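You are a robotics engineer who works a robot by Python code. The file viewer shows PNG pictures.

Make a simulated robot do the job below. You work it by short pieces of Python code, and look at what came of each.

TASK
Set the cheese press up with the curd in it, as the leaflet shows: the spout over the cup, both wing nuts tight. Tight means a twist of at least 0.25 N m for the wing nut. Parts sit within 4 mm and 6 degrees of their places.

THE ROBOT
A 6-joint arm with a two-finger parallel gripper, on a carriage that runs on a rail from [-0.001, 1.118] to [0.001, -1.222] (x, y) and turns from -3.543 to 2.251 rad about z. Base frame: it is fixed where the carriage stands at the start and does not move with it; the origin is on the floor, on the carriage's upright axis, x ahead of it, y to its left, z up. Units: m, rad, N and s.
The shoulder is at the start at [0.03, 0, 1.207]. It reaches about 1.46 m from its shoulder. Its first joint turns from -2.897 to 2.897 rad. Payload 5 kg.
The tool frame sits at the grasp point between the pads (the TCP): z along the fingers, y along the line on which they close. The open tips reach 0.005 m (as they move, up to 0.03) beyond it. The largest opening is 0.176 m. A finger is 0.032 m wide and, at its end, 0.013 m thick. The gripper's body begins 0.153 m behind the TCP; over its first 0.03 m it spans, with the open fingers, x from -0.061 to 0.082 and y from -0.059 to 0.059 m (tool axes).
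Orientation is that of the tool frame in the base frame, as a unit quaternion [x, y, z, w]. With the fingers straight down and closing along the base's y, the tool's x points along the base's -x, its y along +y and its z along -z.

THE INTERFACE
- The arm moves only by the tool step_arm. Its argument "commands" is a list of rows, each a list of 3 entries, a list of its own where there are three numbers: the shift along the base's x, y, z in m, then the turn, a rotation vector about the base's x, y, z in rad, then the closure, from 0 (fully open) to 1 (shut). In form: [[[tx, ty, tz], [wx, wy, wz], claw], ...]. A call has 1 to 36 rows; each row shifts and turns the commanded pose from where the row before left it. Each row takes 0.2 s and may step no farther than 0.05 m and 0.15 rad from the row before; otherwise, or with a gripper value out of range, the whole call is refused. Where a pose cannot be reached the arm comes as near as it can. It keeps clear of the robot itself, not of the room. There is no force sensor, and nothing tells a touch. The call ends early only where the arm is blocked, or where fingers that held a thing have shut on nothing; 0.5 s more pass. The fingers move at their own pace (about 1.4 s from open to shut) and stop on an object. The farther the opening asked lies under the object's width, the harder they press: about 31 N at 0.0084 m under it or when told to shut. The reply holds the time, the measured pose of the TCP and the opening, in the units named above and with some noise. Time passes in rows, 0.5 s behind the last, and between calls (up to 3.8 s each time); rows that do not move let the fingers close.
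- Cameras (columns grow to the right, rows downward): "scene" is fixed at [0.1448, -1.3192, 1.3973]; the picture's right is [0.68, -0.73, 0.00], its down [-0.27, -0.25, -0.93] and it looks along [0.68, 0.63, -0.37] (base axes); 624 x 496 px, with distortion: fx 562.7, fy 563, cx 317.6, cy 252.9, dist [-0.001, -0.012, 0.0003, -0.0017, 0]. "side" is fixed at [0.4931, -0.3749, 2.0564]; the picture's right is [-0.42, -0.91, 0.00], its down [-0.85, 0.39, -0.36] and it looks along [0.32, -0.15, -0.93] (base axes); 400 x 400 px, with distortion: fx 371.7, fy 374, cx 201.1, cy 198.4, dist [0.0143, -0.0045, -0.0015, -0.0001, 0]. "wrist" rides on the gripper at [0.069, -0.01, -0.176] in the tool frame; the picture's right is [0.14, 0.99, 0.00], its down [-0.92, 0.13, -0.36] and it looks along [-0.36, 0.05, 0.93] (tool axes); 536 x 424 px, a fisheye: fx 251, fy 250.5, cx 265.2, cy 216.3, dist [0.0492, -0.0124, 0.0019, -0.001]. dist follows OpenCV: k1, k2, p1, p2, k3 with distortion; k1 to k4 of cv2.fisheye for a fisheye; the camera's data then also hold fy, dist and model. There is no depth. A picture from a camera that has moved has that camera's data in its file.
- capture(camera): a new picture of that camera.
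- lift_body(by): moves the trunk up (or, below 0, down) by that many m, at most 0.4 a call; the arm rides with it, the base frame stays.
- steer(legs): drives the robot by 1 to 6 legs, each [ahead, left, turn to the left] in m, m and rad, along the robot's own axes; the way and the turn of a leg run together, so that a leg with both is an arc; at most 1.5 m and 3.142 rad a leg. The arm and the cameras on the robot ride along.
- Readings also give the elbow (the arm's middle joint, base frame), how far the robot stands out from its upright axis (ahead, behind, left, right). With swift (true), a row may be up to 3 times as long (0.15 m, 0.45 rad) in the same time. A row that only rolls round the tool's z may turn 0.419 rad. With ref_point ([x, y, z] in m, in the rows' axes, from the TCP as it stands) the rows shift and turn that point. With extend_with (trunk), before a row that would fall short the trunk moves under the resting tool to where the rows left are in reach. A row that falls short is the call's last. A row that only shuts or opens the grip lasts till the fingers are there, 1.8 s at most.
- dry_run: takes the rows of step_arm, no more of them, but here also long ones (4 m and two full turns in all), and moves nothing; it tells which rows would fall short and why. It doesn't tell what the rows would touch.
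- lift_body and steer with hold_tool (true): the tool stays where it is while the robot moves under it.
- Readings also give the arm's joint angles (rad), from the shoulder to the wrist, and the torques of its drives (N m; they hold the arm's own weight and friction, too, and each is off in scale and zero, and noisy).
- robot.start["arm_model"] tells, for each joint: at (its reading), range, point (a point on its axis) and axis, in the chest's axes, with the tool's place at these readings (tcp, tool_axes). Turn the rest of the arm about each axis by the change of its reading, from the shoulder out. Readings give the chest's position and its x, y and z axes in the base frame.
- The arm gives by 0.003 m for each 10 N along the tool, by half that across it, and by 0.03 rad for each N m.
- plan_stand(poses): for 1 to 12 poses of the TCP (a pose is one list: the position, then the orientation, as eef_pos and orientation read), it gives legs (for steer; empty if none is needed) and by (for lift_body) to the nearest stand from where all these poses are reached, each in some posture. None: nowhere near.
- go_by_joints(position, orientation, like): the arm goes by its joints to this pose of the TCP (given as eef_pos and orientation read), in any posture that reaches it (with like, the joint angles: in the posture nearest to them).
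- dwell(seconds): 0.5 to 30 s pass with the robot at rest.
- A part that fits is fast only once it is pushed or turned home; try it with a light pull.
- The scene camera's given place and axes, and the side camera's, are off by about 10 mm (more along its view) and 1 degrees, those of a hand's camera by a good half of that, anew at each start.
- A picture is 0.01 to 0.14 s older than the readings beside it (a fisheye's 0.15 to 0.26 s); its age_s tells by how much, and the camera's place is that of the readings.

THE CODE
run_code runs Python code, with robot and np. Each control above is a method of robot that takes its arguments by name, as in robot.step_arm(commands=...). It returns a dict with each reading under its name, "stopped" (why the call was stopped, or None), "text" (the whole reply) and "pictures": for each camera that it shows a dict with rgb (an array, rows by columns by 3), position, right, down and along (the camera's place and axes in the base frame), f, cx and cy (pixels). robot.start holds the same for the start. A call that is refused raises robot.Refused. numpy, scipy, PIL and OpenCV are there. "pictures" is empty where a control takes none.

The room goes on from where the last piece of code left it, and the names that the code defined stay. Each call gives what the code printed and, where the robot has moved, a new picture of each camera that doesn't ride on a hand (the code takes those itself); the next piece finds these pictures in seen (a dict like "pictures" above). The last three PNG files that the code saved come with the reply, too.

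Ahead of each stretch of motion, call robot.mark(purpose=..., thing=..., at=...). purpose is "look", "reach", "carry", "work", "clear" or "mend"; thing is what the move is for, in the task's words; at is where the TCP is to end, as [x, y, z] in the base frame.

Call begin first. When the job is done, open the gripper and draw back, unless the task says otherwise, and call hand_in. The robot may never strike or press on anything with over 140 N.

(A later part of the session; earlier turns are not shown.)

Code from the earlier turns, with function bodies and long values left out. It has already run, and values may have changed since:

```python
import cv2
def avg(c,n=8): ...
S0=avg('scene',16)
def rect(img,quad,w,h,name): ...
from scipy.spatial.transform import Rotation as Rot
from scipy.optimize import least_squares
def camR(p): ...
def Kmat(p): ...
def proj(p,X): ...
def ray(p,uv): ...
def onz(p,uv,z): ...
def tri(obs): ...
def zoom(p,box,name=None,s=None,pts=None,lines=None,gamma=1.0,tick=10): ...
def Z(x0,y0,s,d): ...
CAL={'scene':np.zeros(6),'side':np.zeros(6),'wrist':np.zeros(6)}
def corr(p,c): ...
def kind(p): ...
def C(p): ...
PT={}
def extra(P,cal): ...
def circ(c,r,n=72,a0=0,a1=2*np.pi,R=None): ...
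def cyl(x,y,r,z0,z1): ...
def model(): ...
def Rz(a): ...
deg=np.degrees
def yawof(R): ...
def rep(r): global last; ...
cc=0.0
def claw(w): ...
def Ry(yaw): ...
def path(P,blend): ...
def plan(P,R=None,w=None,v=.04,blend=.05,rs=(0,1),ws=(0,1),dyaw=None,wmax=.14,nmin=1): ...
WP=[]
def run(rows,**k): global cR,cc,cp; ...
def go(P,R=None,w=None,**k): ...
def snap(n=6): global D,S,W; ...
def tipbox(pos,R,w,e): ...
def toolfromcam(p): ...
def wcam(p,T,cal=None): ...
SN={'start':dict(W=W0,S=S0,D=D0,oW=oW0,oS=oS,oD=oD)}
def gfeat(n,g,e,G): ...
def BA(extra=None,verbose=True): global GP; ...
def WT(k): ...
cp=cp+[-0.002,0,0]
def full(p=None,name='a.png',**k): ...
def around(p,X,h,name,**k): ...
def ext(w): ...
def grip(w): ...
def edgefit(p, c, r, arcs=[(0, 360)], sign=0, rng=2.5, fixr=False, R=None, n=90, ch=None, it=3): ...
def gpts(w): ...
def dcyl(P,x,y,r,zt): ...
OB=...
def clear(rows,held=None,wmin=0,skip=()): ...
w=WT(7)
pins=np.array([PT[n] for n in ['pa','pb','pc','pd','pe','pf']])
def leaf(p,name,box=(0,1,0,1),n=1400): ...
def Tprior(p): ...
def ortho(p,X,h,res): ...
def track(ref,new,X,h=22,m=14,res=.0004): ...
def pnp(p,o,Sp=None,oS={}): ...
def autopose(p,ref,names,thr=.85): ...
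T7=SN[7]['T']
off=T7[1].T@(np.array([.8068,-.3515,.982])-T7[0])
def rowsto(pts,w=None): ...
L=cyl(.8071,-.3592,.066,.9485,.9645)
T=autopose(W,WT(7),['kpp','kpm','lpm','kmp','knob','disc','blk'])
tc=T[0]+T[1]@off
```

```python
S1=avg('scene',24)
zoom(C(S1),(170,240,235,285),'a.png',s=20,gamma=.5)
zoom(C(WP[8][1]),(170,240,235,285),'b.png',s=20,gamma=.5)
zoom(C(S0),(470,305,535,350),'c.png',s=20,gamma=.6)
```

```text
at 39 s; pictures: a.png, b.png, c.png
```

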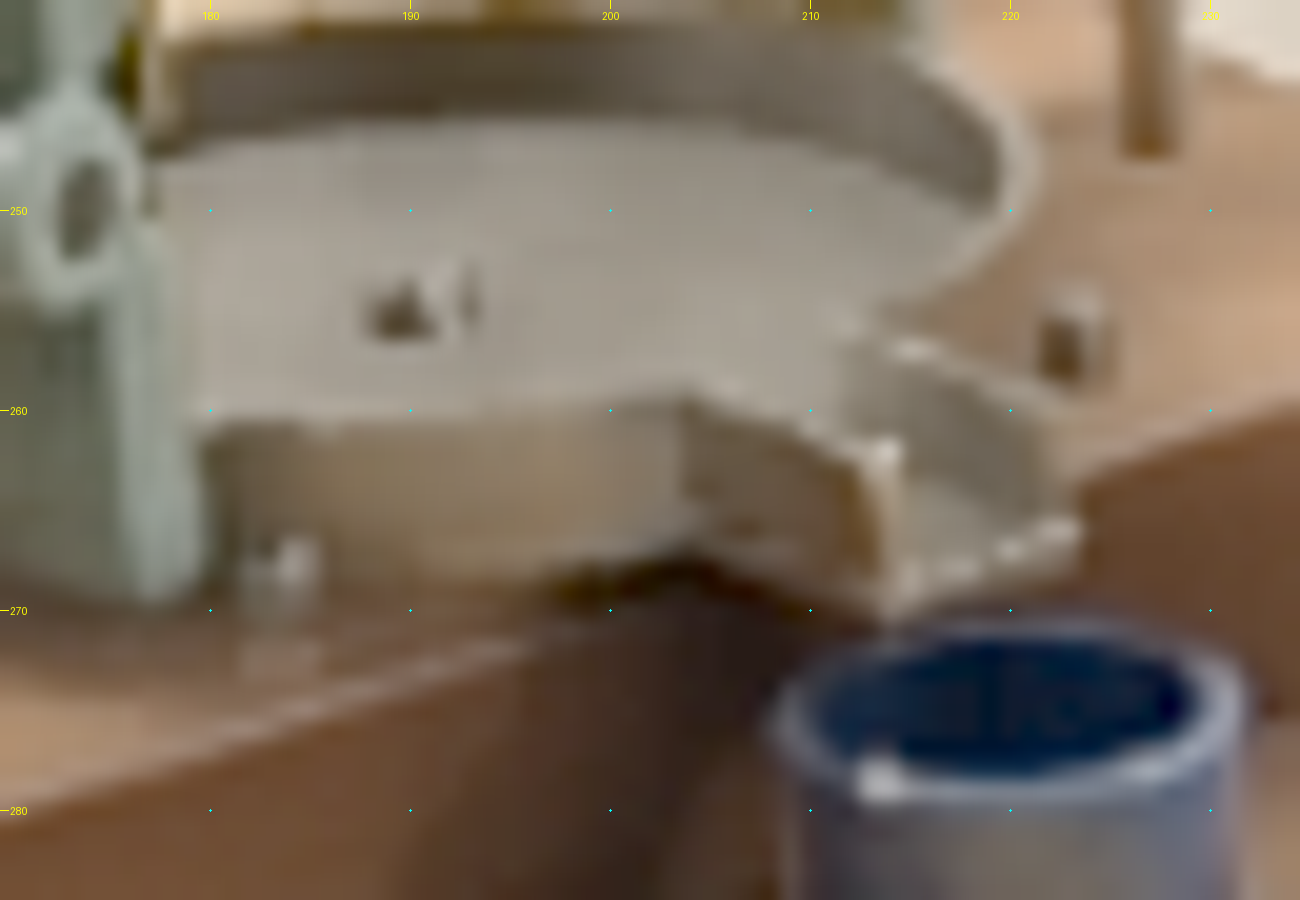

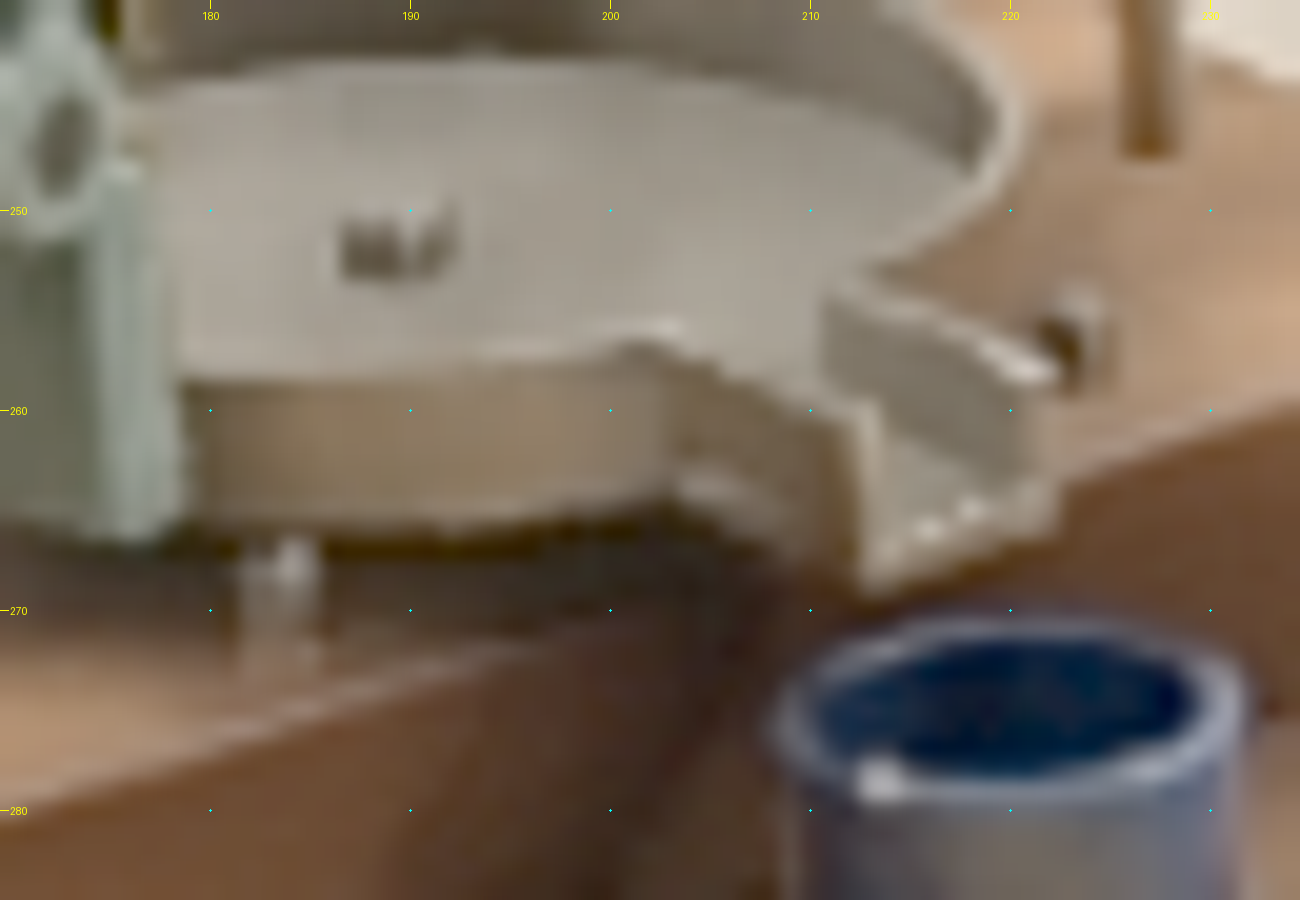

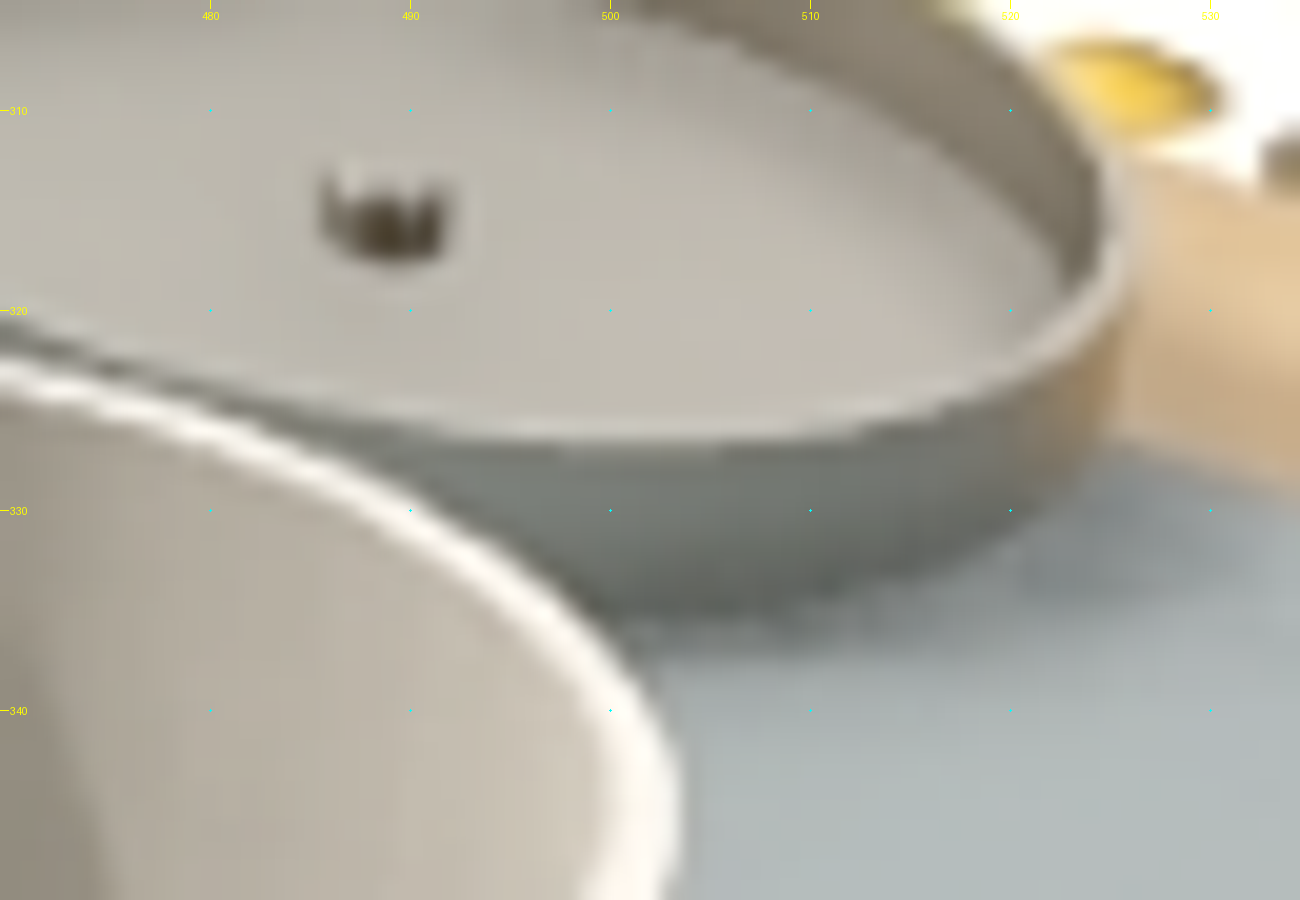

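```python
robot.mark(purpose='carry',thing='drip tray',at=[0.8069,-0.3628,0.973])
run(rowsto([[.8069,-.3628,.9728]]))
snap(); T=autopose(W,WT(7),['kpp','kpm','lpm','kmp','knob','disc','blk']); tc=T[0]+T[1]@off; print('tray',tc)
around(wcam(W,T),tc,110,'a.png',pts=pins); zoom(C(S),(170,240,235,285),'b.png',s=20,gamma=.5)
```

```text
rows 1 cmd [ 0.8069 -0.3628  0.9728] yaw -68.60 w 0.1230
t 40.1 pos [ 0.8068 -0.3618  0.973 ] yaw -68.65 zax [-0.0017  0.0011 -1.    ] w 0.131 stopped None
  q [-0.459, 0.82, 0.0, 1.564, -0.002, 0.759, 1.644] tau [4.4, -66.95, -3.02, -10.46, 0.36, -1.23, 0.34] chest [0.0006, -0.7338, 1.2064]
snap 11 cam in cmd tool [ 0.0692 -0.0086 -0.1773] along [-0.3589  0.0493  0.932 ] right [0.1382 0.9903 0.0008]
pnp T [ 0.8083 -0.3631  0.9752] yaw -68.66 zax [-0.0009  0.0011 -1.    ] -prior [ 1.1 -1.   1.6  1.1 -0.  -0.8] -cmd [ 1.4 -0.3  2.4] {'kpp': [0.7, 0.3], 'kpm': [-0.1, 0.1], 'lpm': [-0.5, -0.2], 'kmp': [-0.1, 0.0], 'knob': [0.3, -0.2], 'disc': [-0.0, 0.2]}
tray [ 0.8071 -0.3594  0.9681]
a.png Z(150,100,5
at 40 s; pictures: scene, side, a.png, b.png
```

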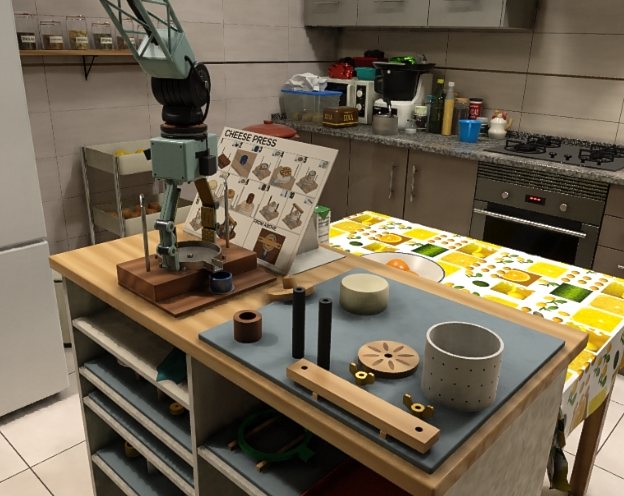

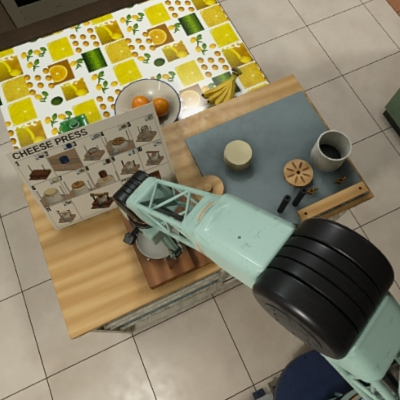

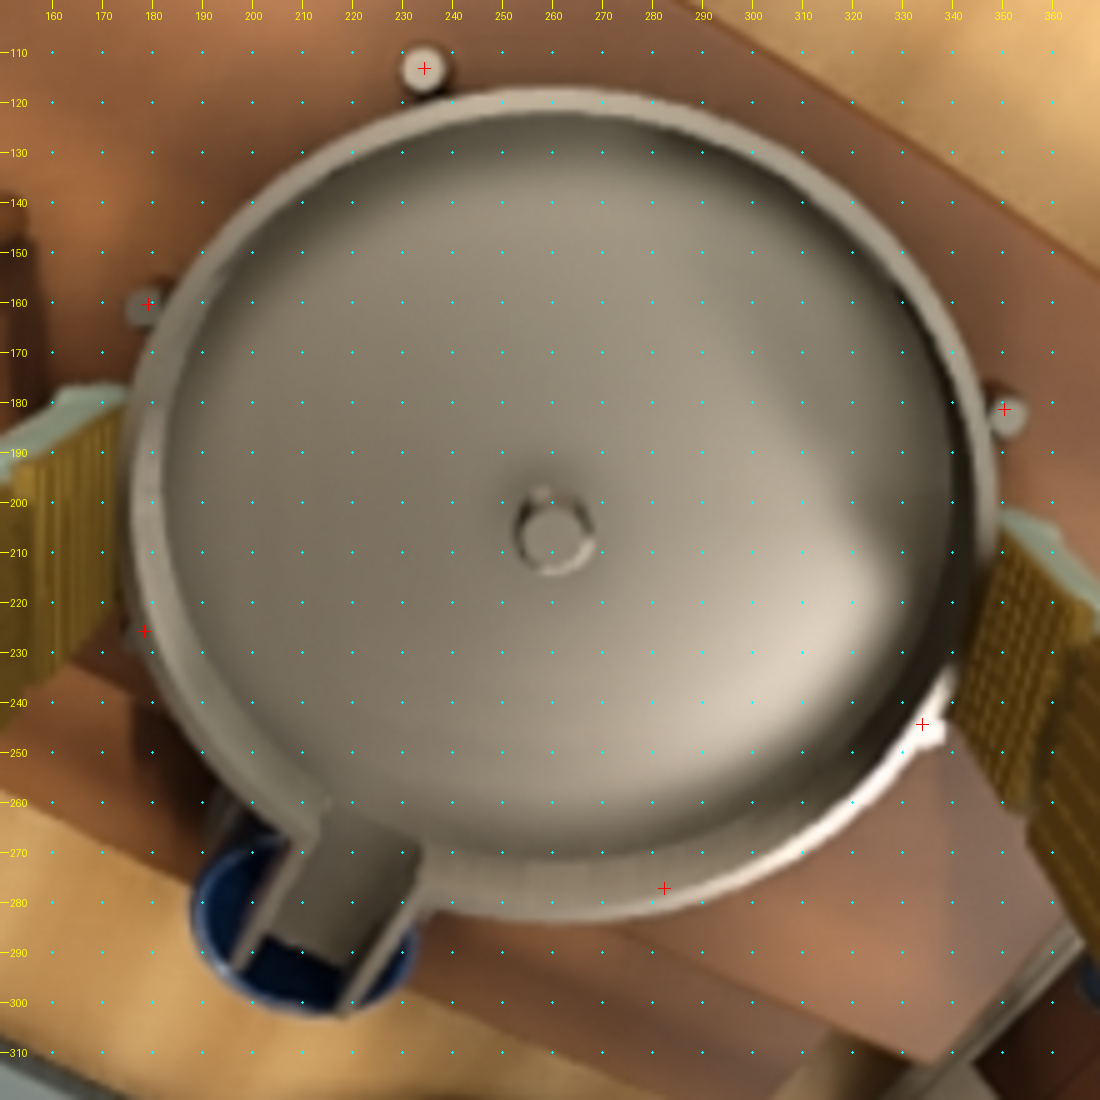

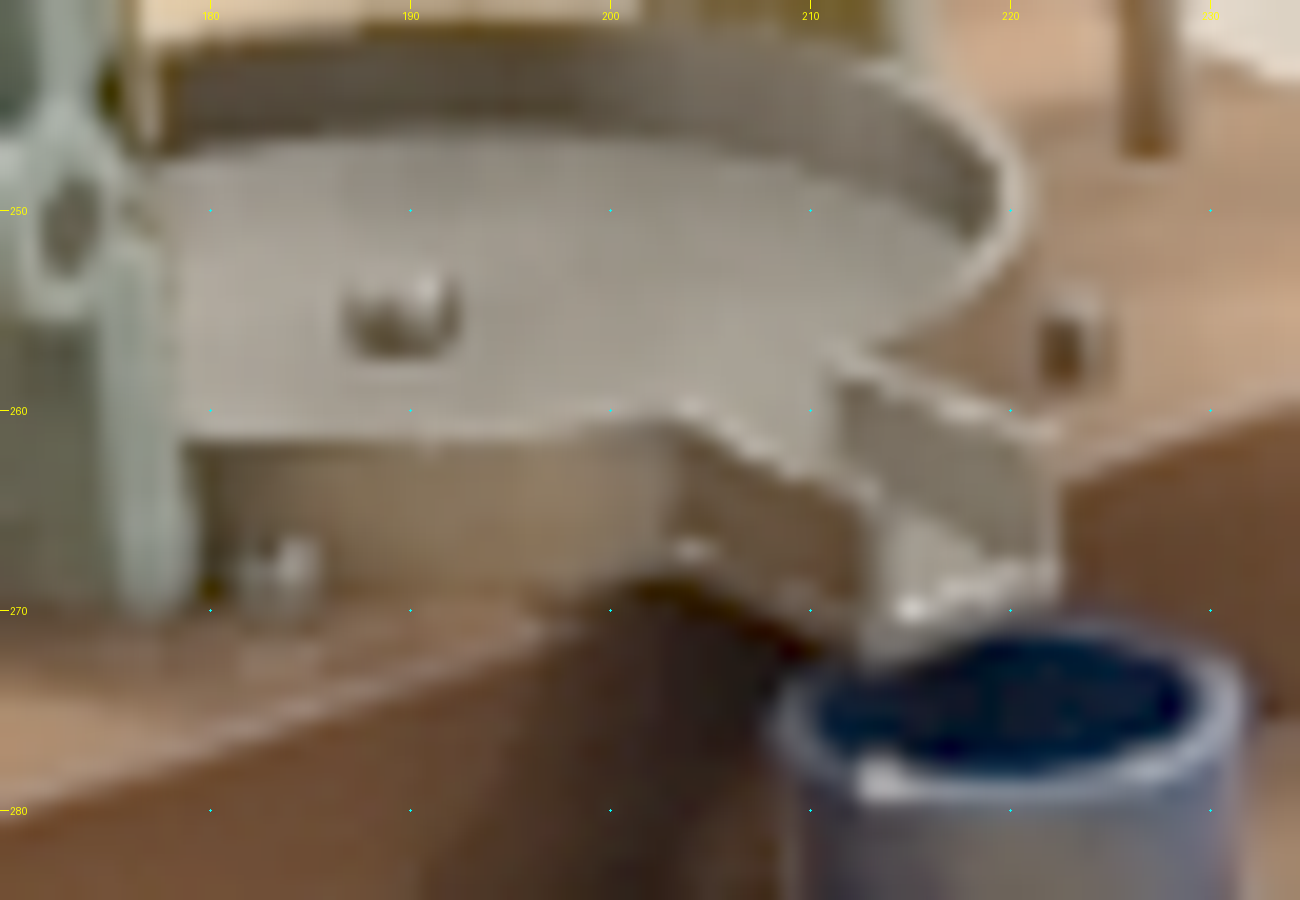

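```python
for n in ['n1','n2']:
    for k,dy in enumerate((-.02,-.01,0,.01,.02)): OB[n+str(k)]=(PT[n][0],PT[n][1]+dy,.01 if dy==0 else .006,.937)
robot.mark(purpose='clear',thing='drip tray',at=cp.tolist())
run(grip(0.143))
dc=PT['disc']
rows=plan([[.8069,-.3628,1.165],[dc[0],dc[1],1.04],[dc[0],dc[1],0.965]],Ry(-45),0.112,rs=(.3,.8),ws=(.3,.7))
assert clear(rows)>.008
robot.mark(purpose='reach',thing='drain disc',at=[dc[0],dc[1],0.945])
run(rows)
snap(); full(pts=list(PT.values())); around(C(S),cp,70,'b.png',gamma=.7); around(C(S),[.807,-.359,.96],50,'c.png',gamma=.6)
```

```text
rows 1 cmd [ 0.8069 -0.3628  0.9728] yaw -68.60 w 0.1430
t 40.6 pos [ 0.808  -0.3621  0.9731] yaw -68.65 zax [ 0.  0. -1.] w 0.1427 stopped None
  q [-0.461, 0.822, 0.0, 1.564, -0.002, 0.757, 1.646] tau [2.01, -66.33, -0.92, -11.99, 0.04, -0.51, 0.27] chest [0.0005, -0.7338, 1.2064]
clearance {'rN': (19, 0), 'rF': (11, 4), 't1': (25, 14), 't2': (17, 16), 'mould': (20, 19), 'disc': (19, 20), 'n10': (13, 20), 'n11': (19, 20), 'n12': (22, 20), 'n13': (34, 20), 'n14': (42, 20), 'n24': (44, 20)} rows 21
rows 21 cmd [ 0.8244 -0.8662  0.965 ] yaw -45.00 w 0.1120
t 45.3 pos [ 0.8221 -0.8652  0.9639] yaw -44.92 zax [-0.0045 -0.0003 -1.    ] w 0.1137 stopped None
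  q [0.15, 0.766, 0.0, 1.723, -0.002, 0.658, 0.621] tau [3.44, -62.32, -3.39, -10.49, 0.12, -0.81, -0.02] chest [0.0004, -0.7338, 1.2065]
snap 12 cam in cmd tool [ 0.0715 -0.0101 -0.1762] along [-0.3553  0.0472  0.9335] right [0.1392 0.9902 0.003 ]
b.png Z(320,262,8
c.png Z(139,203,12
at 45 s; pictures: scene, side, a.png, b.png, c.png
```

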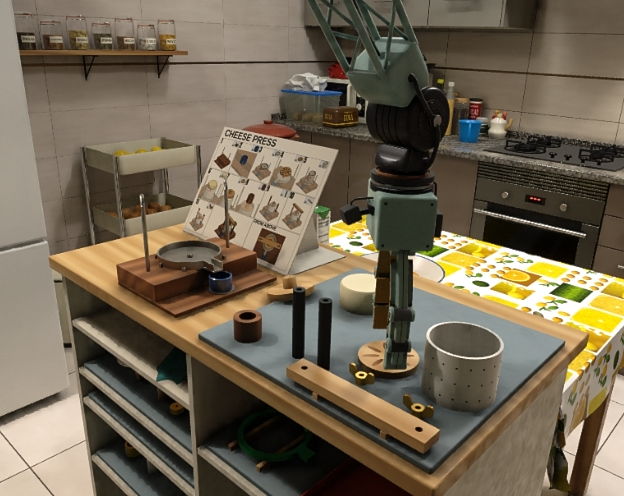

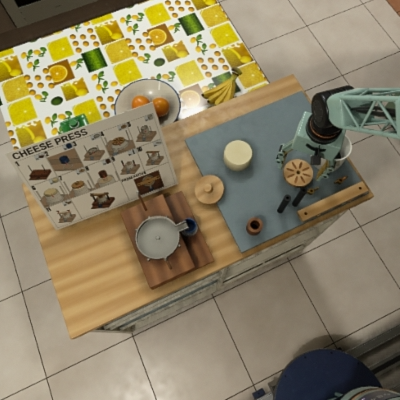

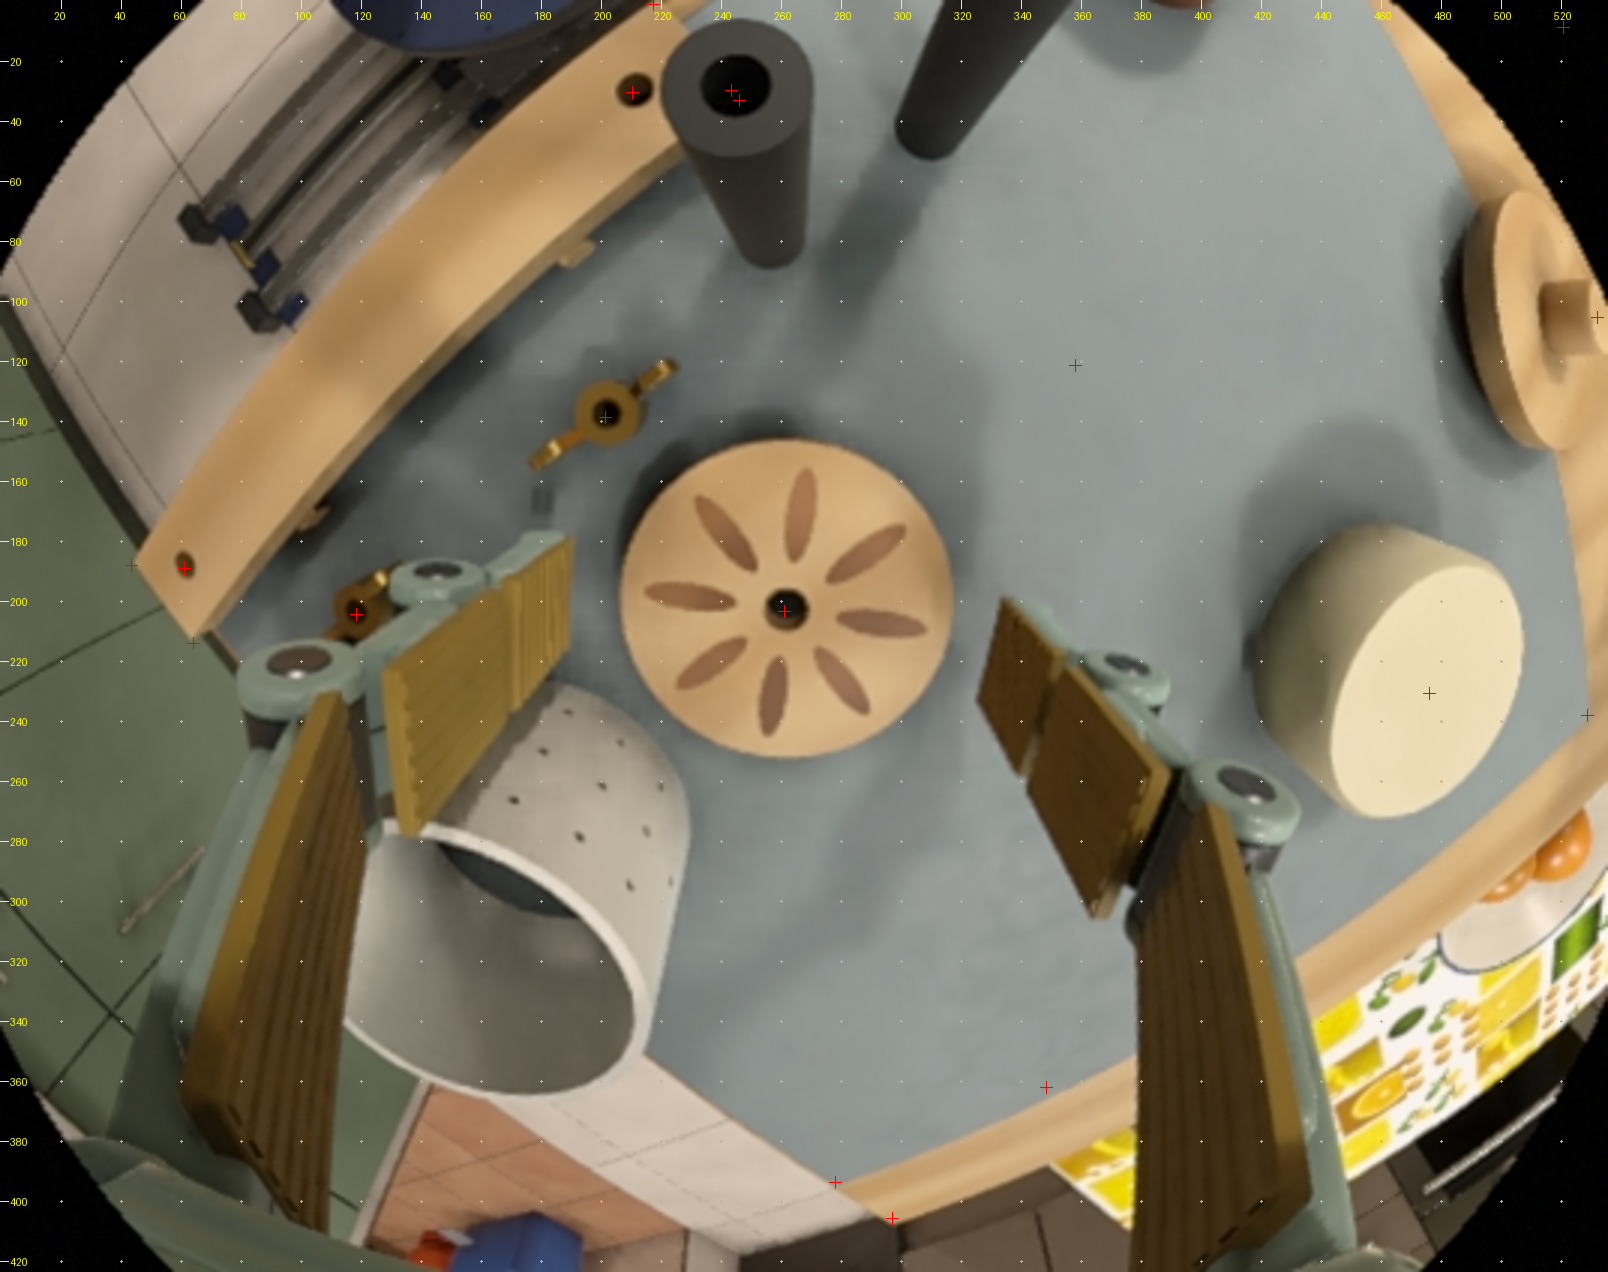

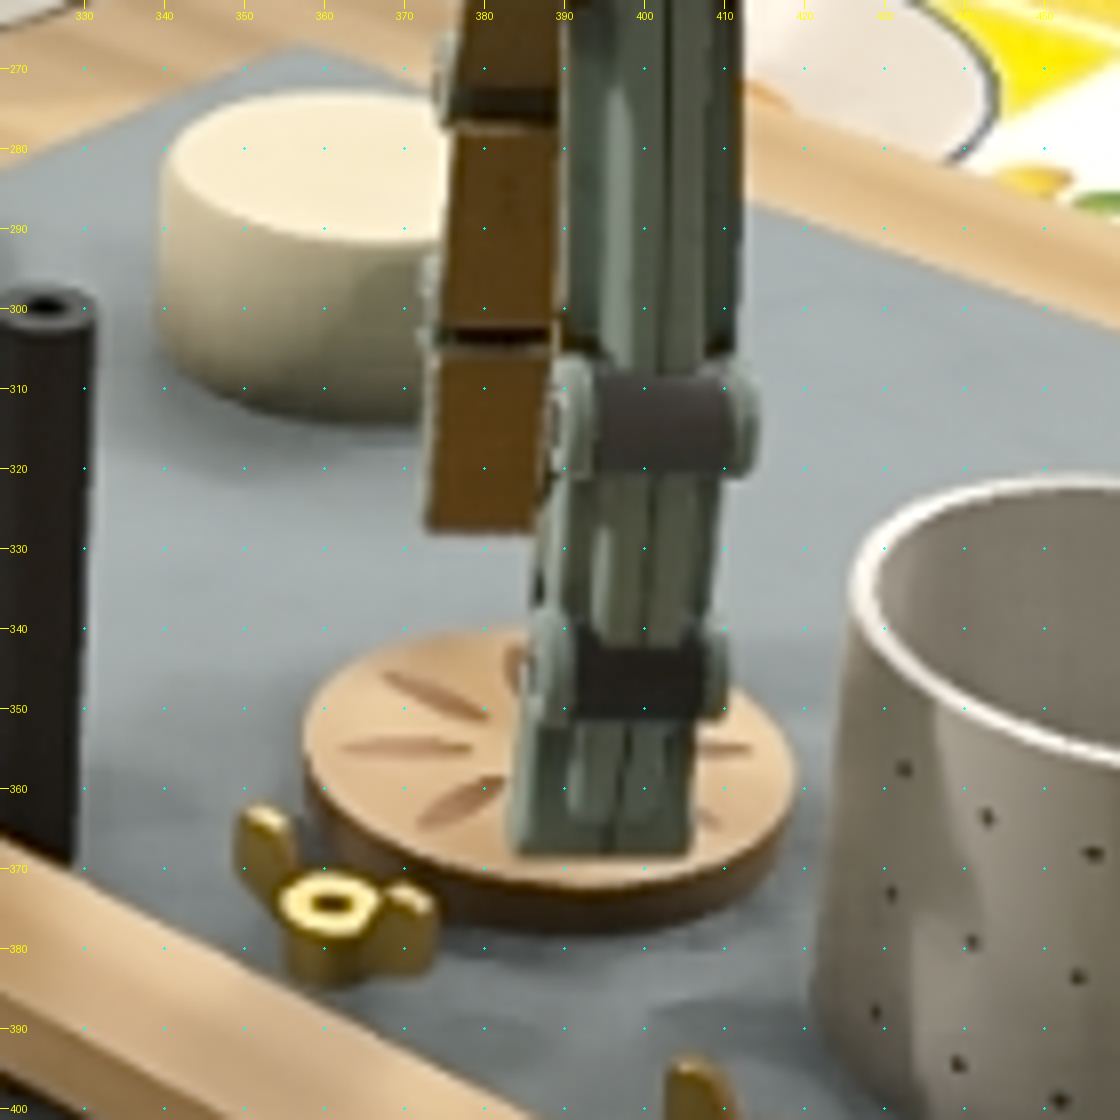

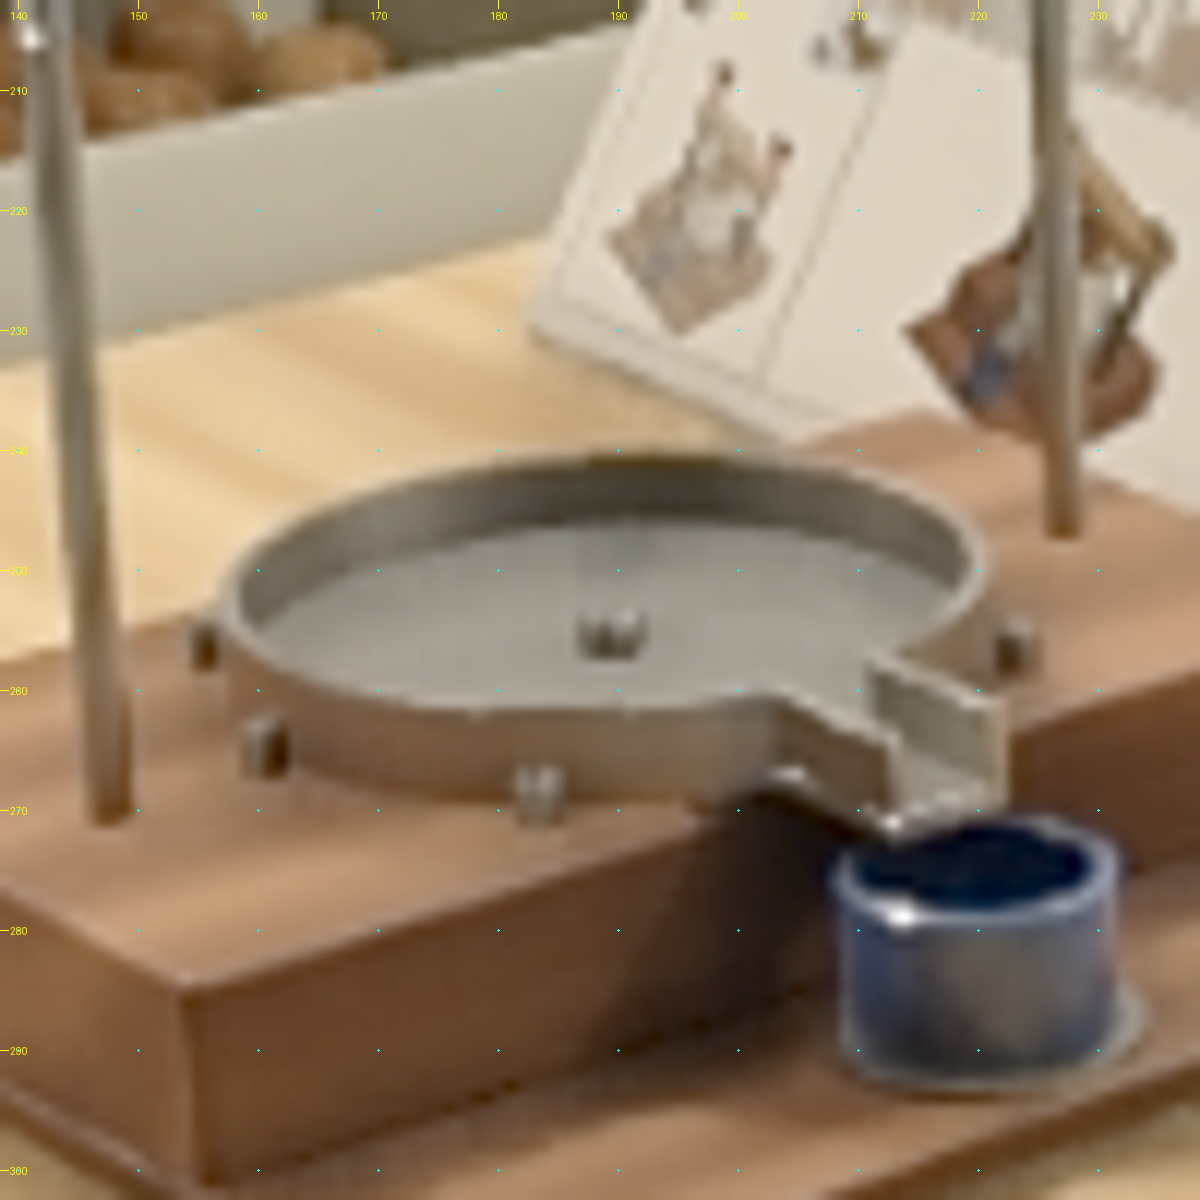

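```python
SN[12]=dict(W=W,S=S,D=D,oD={},
 oW=Z(0,0,3,{'disc':(787,610),'n1':(606,413),'n2':(356,611),'h1':(635,90),'h2':(185,565),'t2':(736,85),'mpm':(835,1186),'Tpm':(892,1224),'#k-':(437,571),'#k+':(1126,666),'#j-':(299,661),'#j+':(1247,785),'#t-':(575,536),'#u-':(570,646),'#t+':(1002,597),'#u+':(976,701)}),
 oS=Z(320,262,8,{'#t+':(424,534)}))
BA(extra,False)
for k in SN: print(k,SN[k]['T'][0],SN[k]['g'],SN[k]['e'],ext(SN[k]['W']['w']))
print(CAL); print({n:PT[n] for n in ['disc','t1','t2','n1','n2','h1','h2','rNt','rFt','kpp']})
T=SN[12]['T']; w=WT(12)
print(edgefit(w,PT['disc'],.0485,sign=-1,ch=[1,0,-1])); print('disc hole',edgefit(w,PT['disc'],.0065,sign=1))
print('t2 hole',edgefit(w,PT['t2'],.0045,sign=1),edgefit(w,PT['t2'],.0095,arcs=[(60,240)],sign=1)); print('bar hole',edgefit(w,PT['h1'],.005,sign=1)); print('nut hole',edgefit(w,PT['n1'],.004,sign=1),edgefit(w,PT['n1'],.0095,sign=-1,ch=[1,0,-1]))
CEN=np.mean([PT[n] for n in ['pa','pb','pc','pd','pe','pf']],0); print(CEN)
L=cyl(*CEN[:2],.066,.9495,.9655)+[circ([*CEN[:2],.9535],.063)]+cyl(*CEN[:2],.0055,.9535,.9595)
around(C(S),CEN,40,'a.png',lines=L,gamma=.6)
around(C(S0),PT['disc'],40,'b.png',lines=cyl(*PT['disc'][:2],.0485,.911,PT['disc'][2]),gamma=.6)
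```

```text
start [ 0.4115 -0.7241  1.1802] 0.17733992762418885 0.004804411952846789 0.004894103521273861
0 [ 0.6965 -0.7591  1.1407] 0.1008301612064314 0.026029567940952326 0.026390043699513723
1 [ 0.8121 -0.7643  1.0202] 0.06377061820846308 0.030004466909032475 0.029700320170210733
3 [ 0.8061 -0.4629  0.9746] 0.04487993857050195 0.030528163366331258 0.029980795910653998
5 [ 1.0822 -0.9121  0.9739] 0.1528637630282284 0.01452578265821758 0.014505477515903307
7 [ 0.8081 -0.355   0.9891] 0.13276553621736578 0.02090074123251976 0.020343049506168553
12 [ 0.8218 -0.8653  0.9645] 0.11454852089475208 0.024128330147075352 0.024073137221288985
{'scene': array([ 0.0045, -0.0034,  0.027 ,  0.0124,  0.0119, -0.0245]), 'side': array([-0.0006,  0.0021,  0.0025, -0.0134, -0.0111,  0.0014]), 'wrist': array([ 0.0037, -0.0014,  0.0125, -0.0083,  0.0029, -0.0053])}
{'disc': array([ 0.8244, -0.866 ,  0.9229]), 't1': array([ 0.7362, -0.7512,  1.0286]), 't2': array([ 0.7364, -0.8062,  1.0282]), 'n1': array([ 0.7496, -0.8712,  0.9238]), 'n2': array([ 0.7418, -0.9761,  0.9235]), 'h1': array([ 0.6886, -0.8113,  0.9362]), 'h2': array([ 0.689 , -1.0111,  0.9361]), 'rNt': array([ 0.7069, -0.3593,  1.1051]), 'rFt': array([ 0.9059, -0.3602,  1.1046]), 'kpp': array([ 0.9345, -0.283 ,  0.9481])}
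(array([ 0.8243, -0.8659,  0.9229]), np.float64(0.048542999668139325), np.float64(0.10335812989106365))
disc hole (array([ 0.8245, -0.8659,  0.9229]), np.float64(0.006440441644837761), np.float64(0.07149383151776528))
t2 hole (array([ 0.7365, -0.8063,  1.0282]), np.float64(0.0045437413221389574), np.float64(0.053836171600553366)) (array([ 0.7365, -0.8062,  1.0282]), np.float64(0.009864120624498368), np.float64(0.06131443165371775))
bar hole (array([ 0.6887, -0.8113,  0.9362]), np.float64(0.004779495872156346), np.float64(0.06951670497911636))
nut hole (array([ 0.7497, -0.8711,  0.9238]), np.float64(0.004049639542052135), np.float64(0.069024373310961)) (array([ 0.7498, -0.871 ,  0.9238]), np.float64(0.008945273504368006), np.float64(0.0946089020918847))
[ 0.8074 -0.359   0.9563]
a.png Z(150,215,15
b.png Z(348,315,15
at 45 s; pictures: a.png, b.png
```

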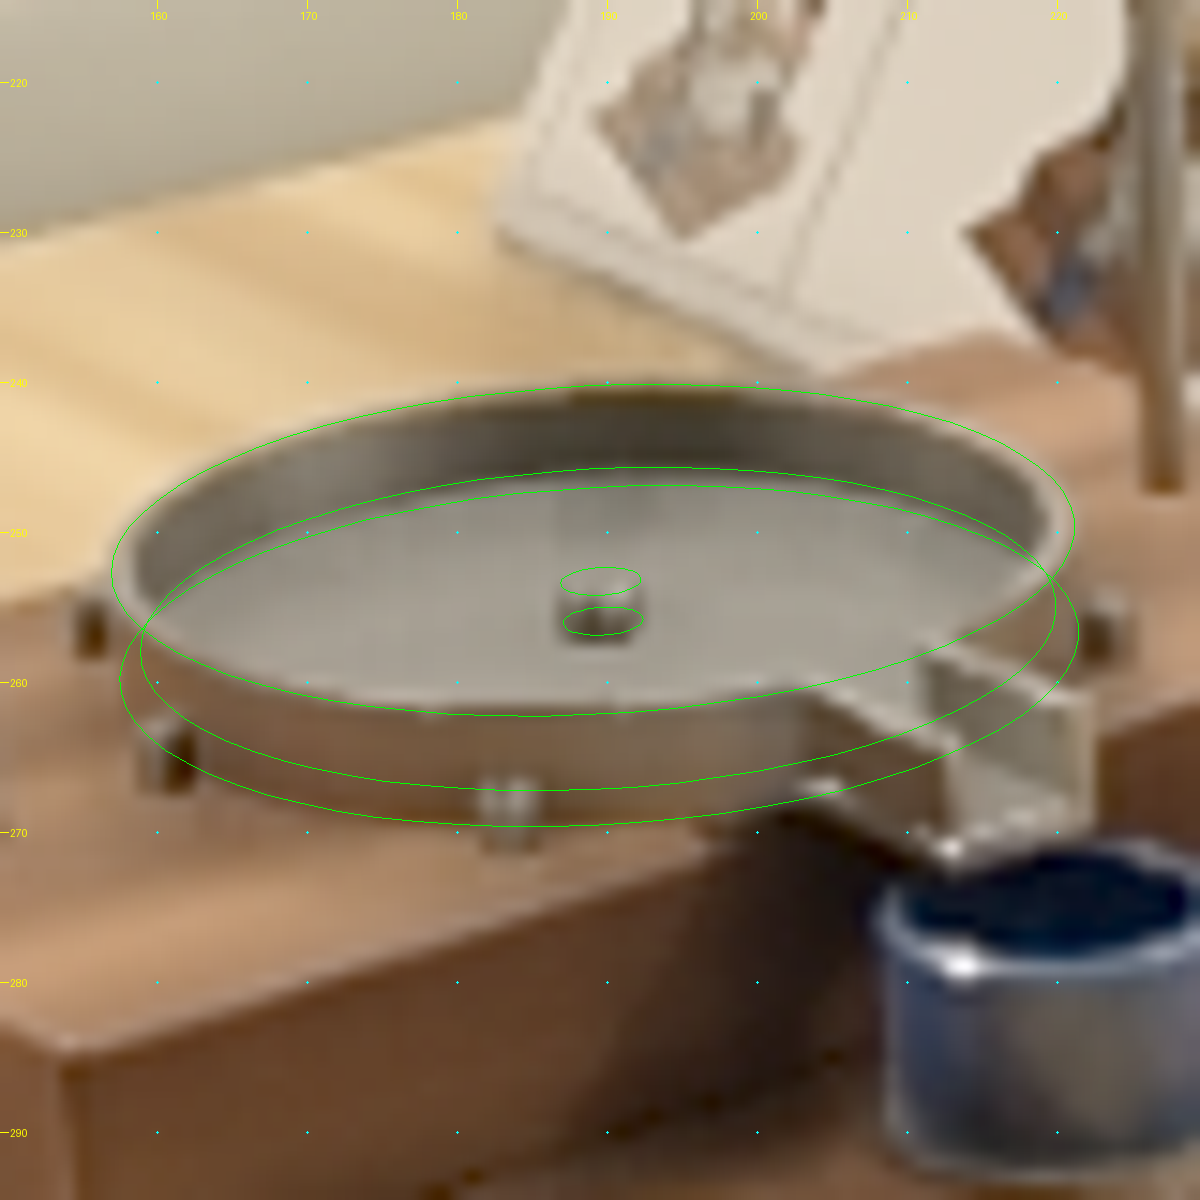

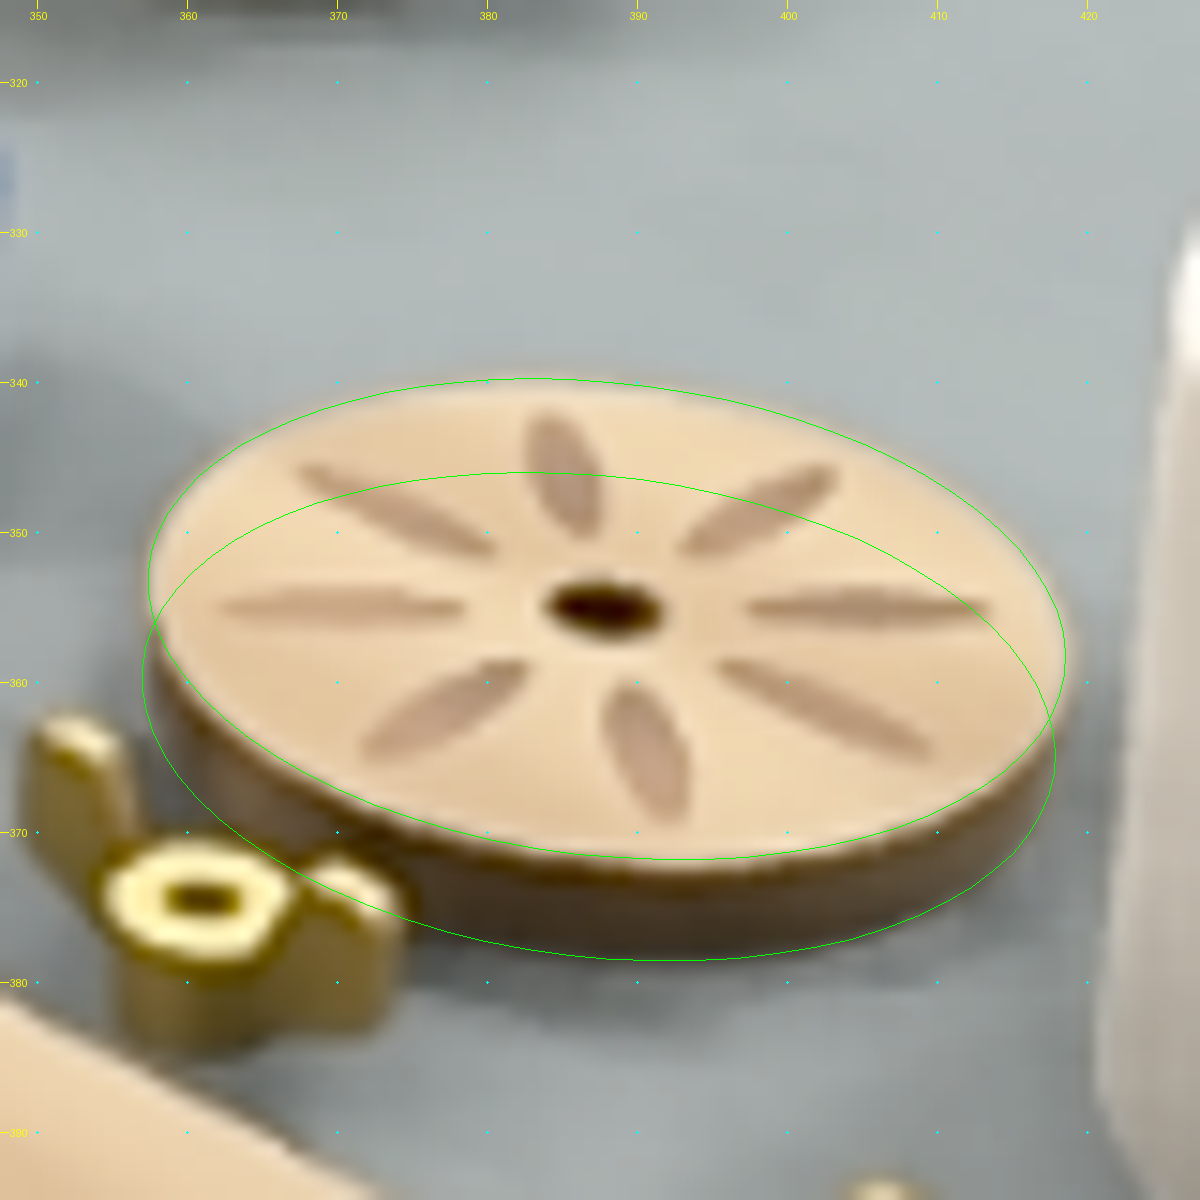

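```python
robot.mark(purpose='reach',thing='drain disc',at=[.8258,-.8665,.9452])
run(plan([.8258,-.8665,.9452],v=.015)+grip(0.090))
snap(); around(C(W),cp,100,'a.png',gamma=.8); around(C(S),cp,50,'b.png',gamma=.7)
assert .092<last['grip_width']<.1
T=autopose(W,WT(12),['h1','n1','mpm','Tpm','h2']); print(edgefit(wcam(W,T),PT['disc'],.0485,sign=-1,ch=[1,0,-1]))
OB.pop('disc')
rows=plan([[.8258,-.8665,1.02],[CEN[0],CEN[1],1.03],[CEN[0],CEN[1],1.002]],blend=.04)
clear(rows,circ([0,0,.034],.0485),.096)
```

```text
rows 4 cmd [ 0.8258 -0.8665  0.9452] yaw -45.00 w 0.0900
t 46.6 pos [ 0.8256 -0.8646  0.946 ] yaw -44.92 zax [-0.0063  0.0004 -1.    ] w 0.0969 stopped None
  q [0.148, 0.792, 0.0, 1.717, -0.002, 0.639, 0.625] tau [2.51, -61.29, -2.26, -10.25, 0.06, -0.98, 0.52] chest [0.0005, -0.7339, 1.2064]
snap 13 cam in cmd tool [ 0.0701 -0.0064 -0.1765] along [-0.3549  0.0453  0.9338] right [0.1408 0.99   0.0055]
a.png Z(156,120,6
b.png Z(340,293,12
pnp T [ 0.8267 -0.8646  0.946 ] yaw -44.90 zax [-0.0044 -0.0012 -1.    ] -prior [ 0.8 -0.5  0.3 -0.4 -2.  -0.4] -cmd [0.9 1.9 0.8] {'n1': [-0.0, 0.1], 'mpm': [-0.2, 0.3], 'Tpm': [0.1, -0.0], 'h2': [0.1, -0.0]}
(array([ 0.8255, -0.8649,  0.9229]), np.float64(0.04865722708176466), np.float64(0.08633447347224456))
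clearance {'rN': (47, 15), 'rF': (23, 13), 't1': (9, 6), 't2': (10, 4), 'mould': (15, 0), 'fol': (46, 7), 'blk': (48, 7), 'cup': (41, 15), 'n10': (14, 0), 'n11': (20, 0), 'n12': (18, 1), 'n13': (22, 1), 'n14': (23, 1), 'n24': (45, 0)} rows 16
at 47 s; pictures: scene, side, a.png, b.png
```

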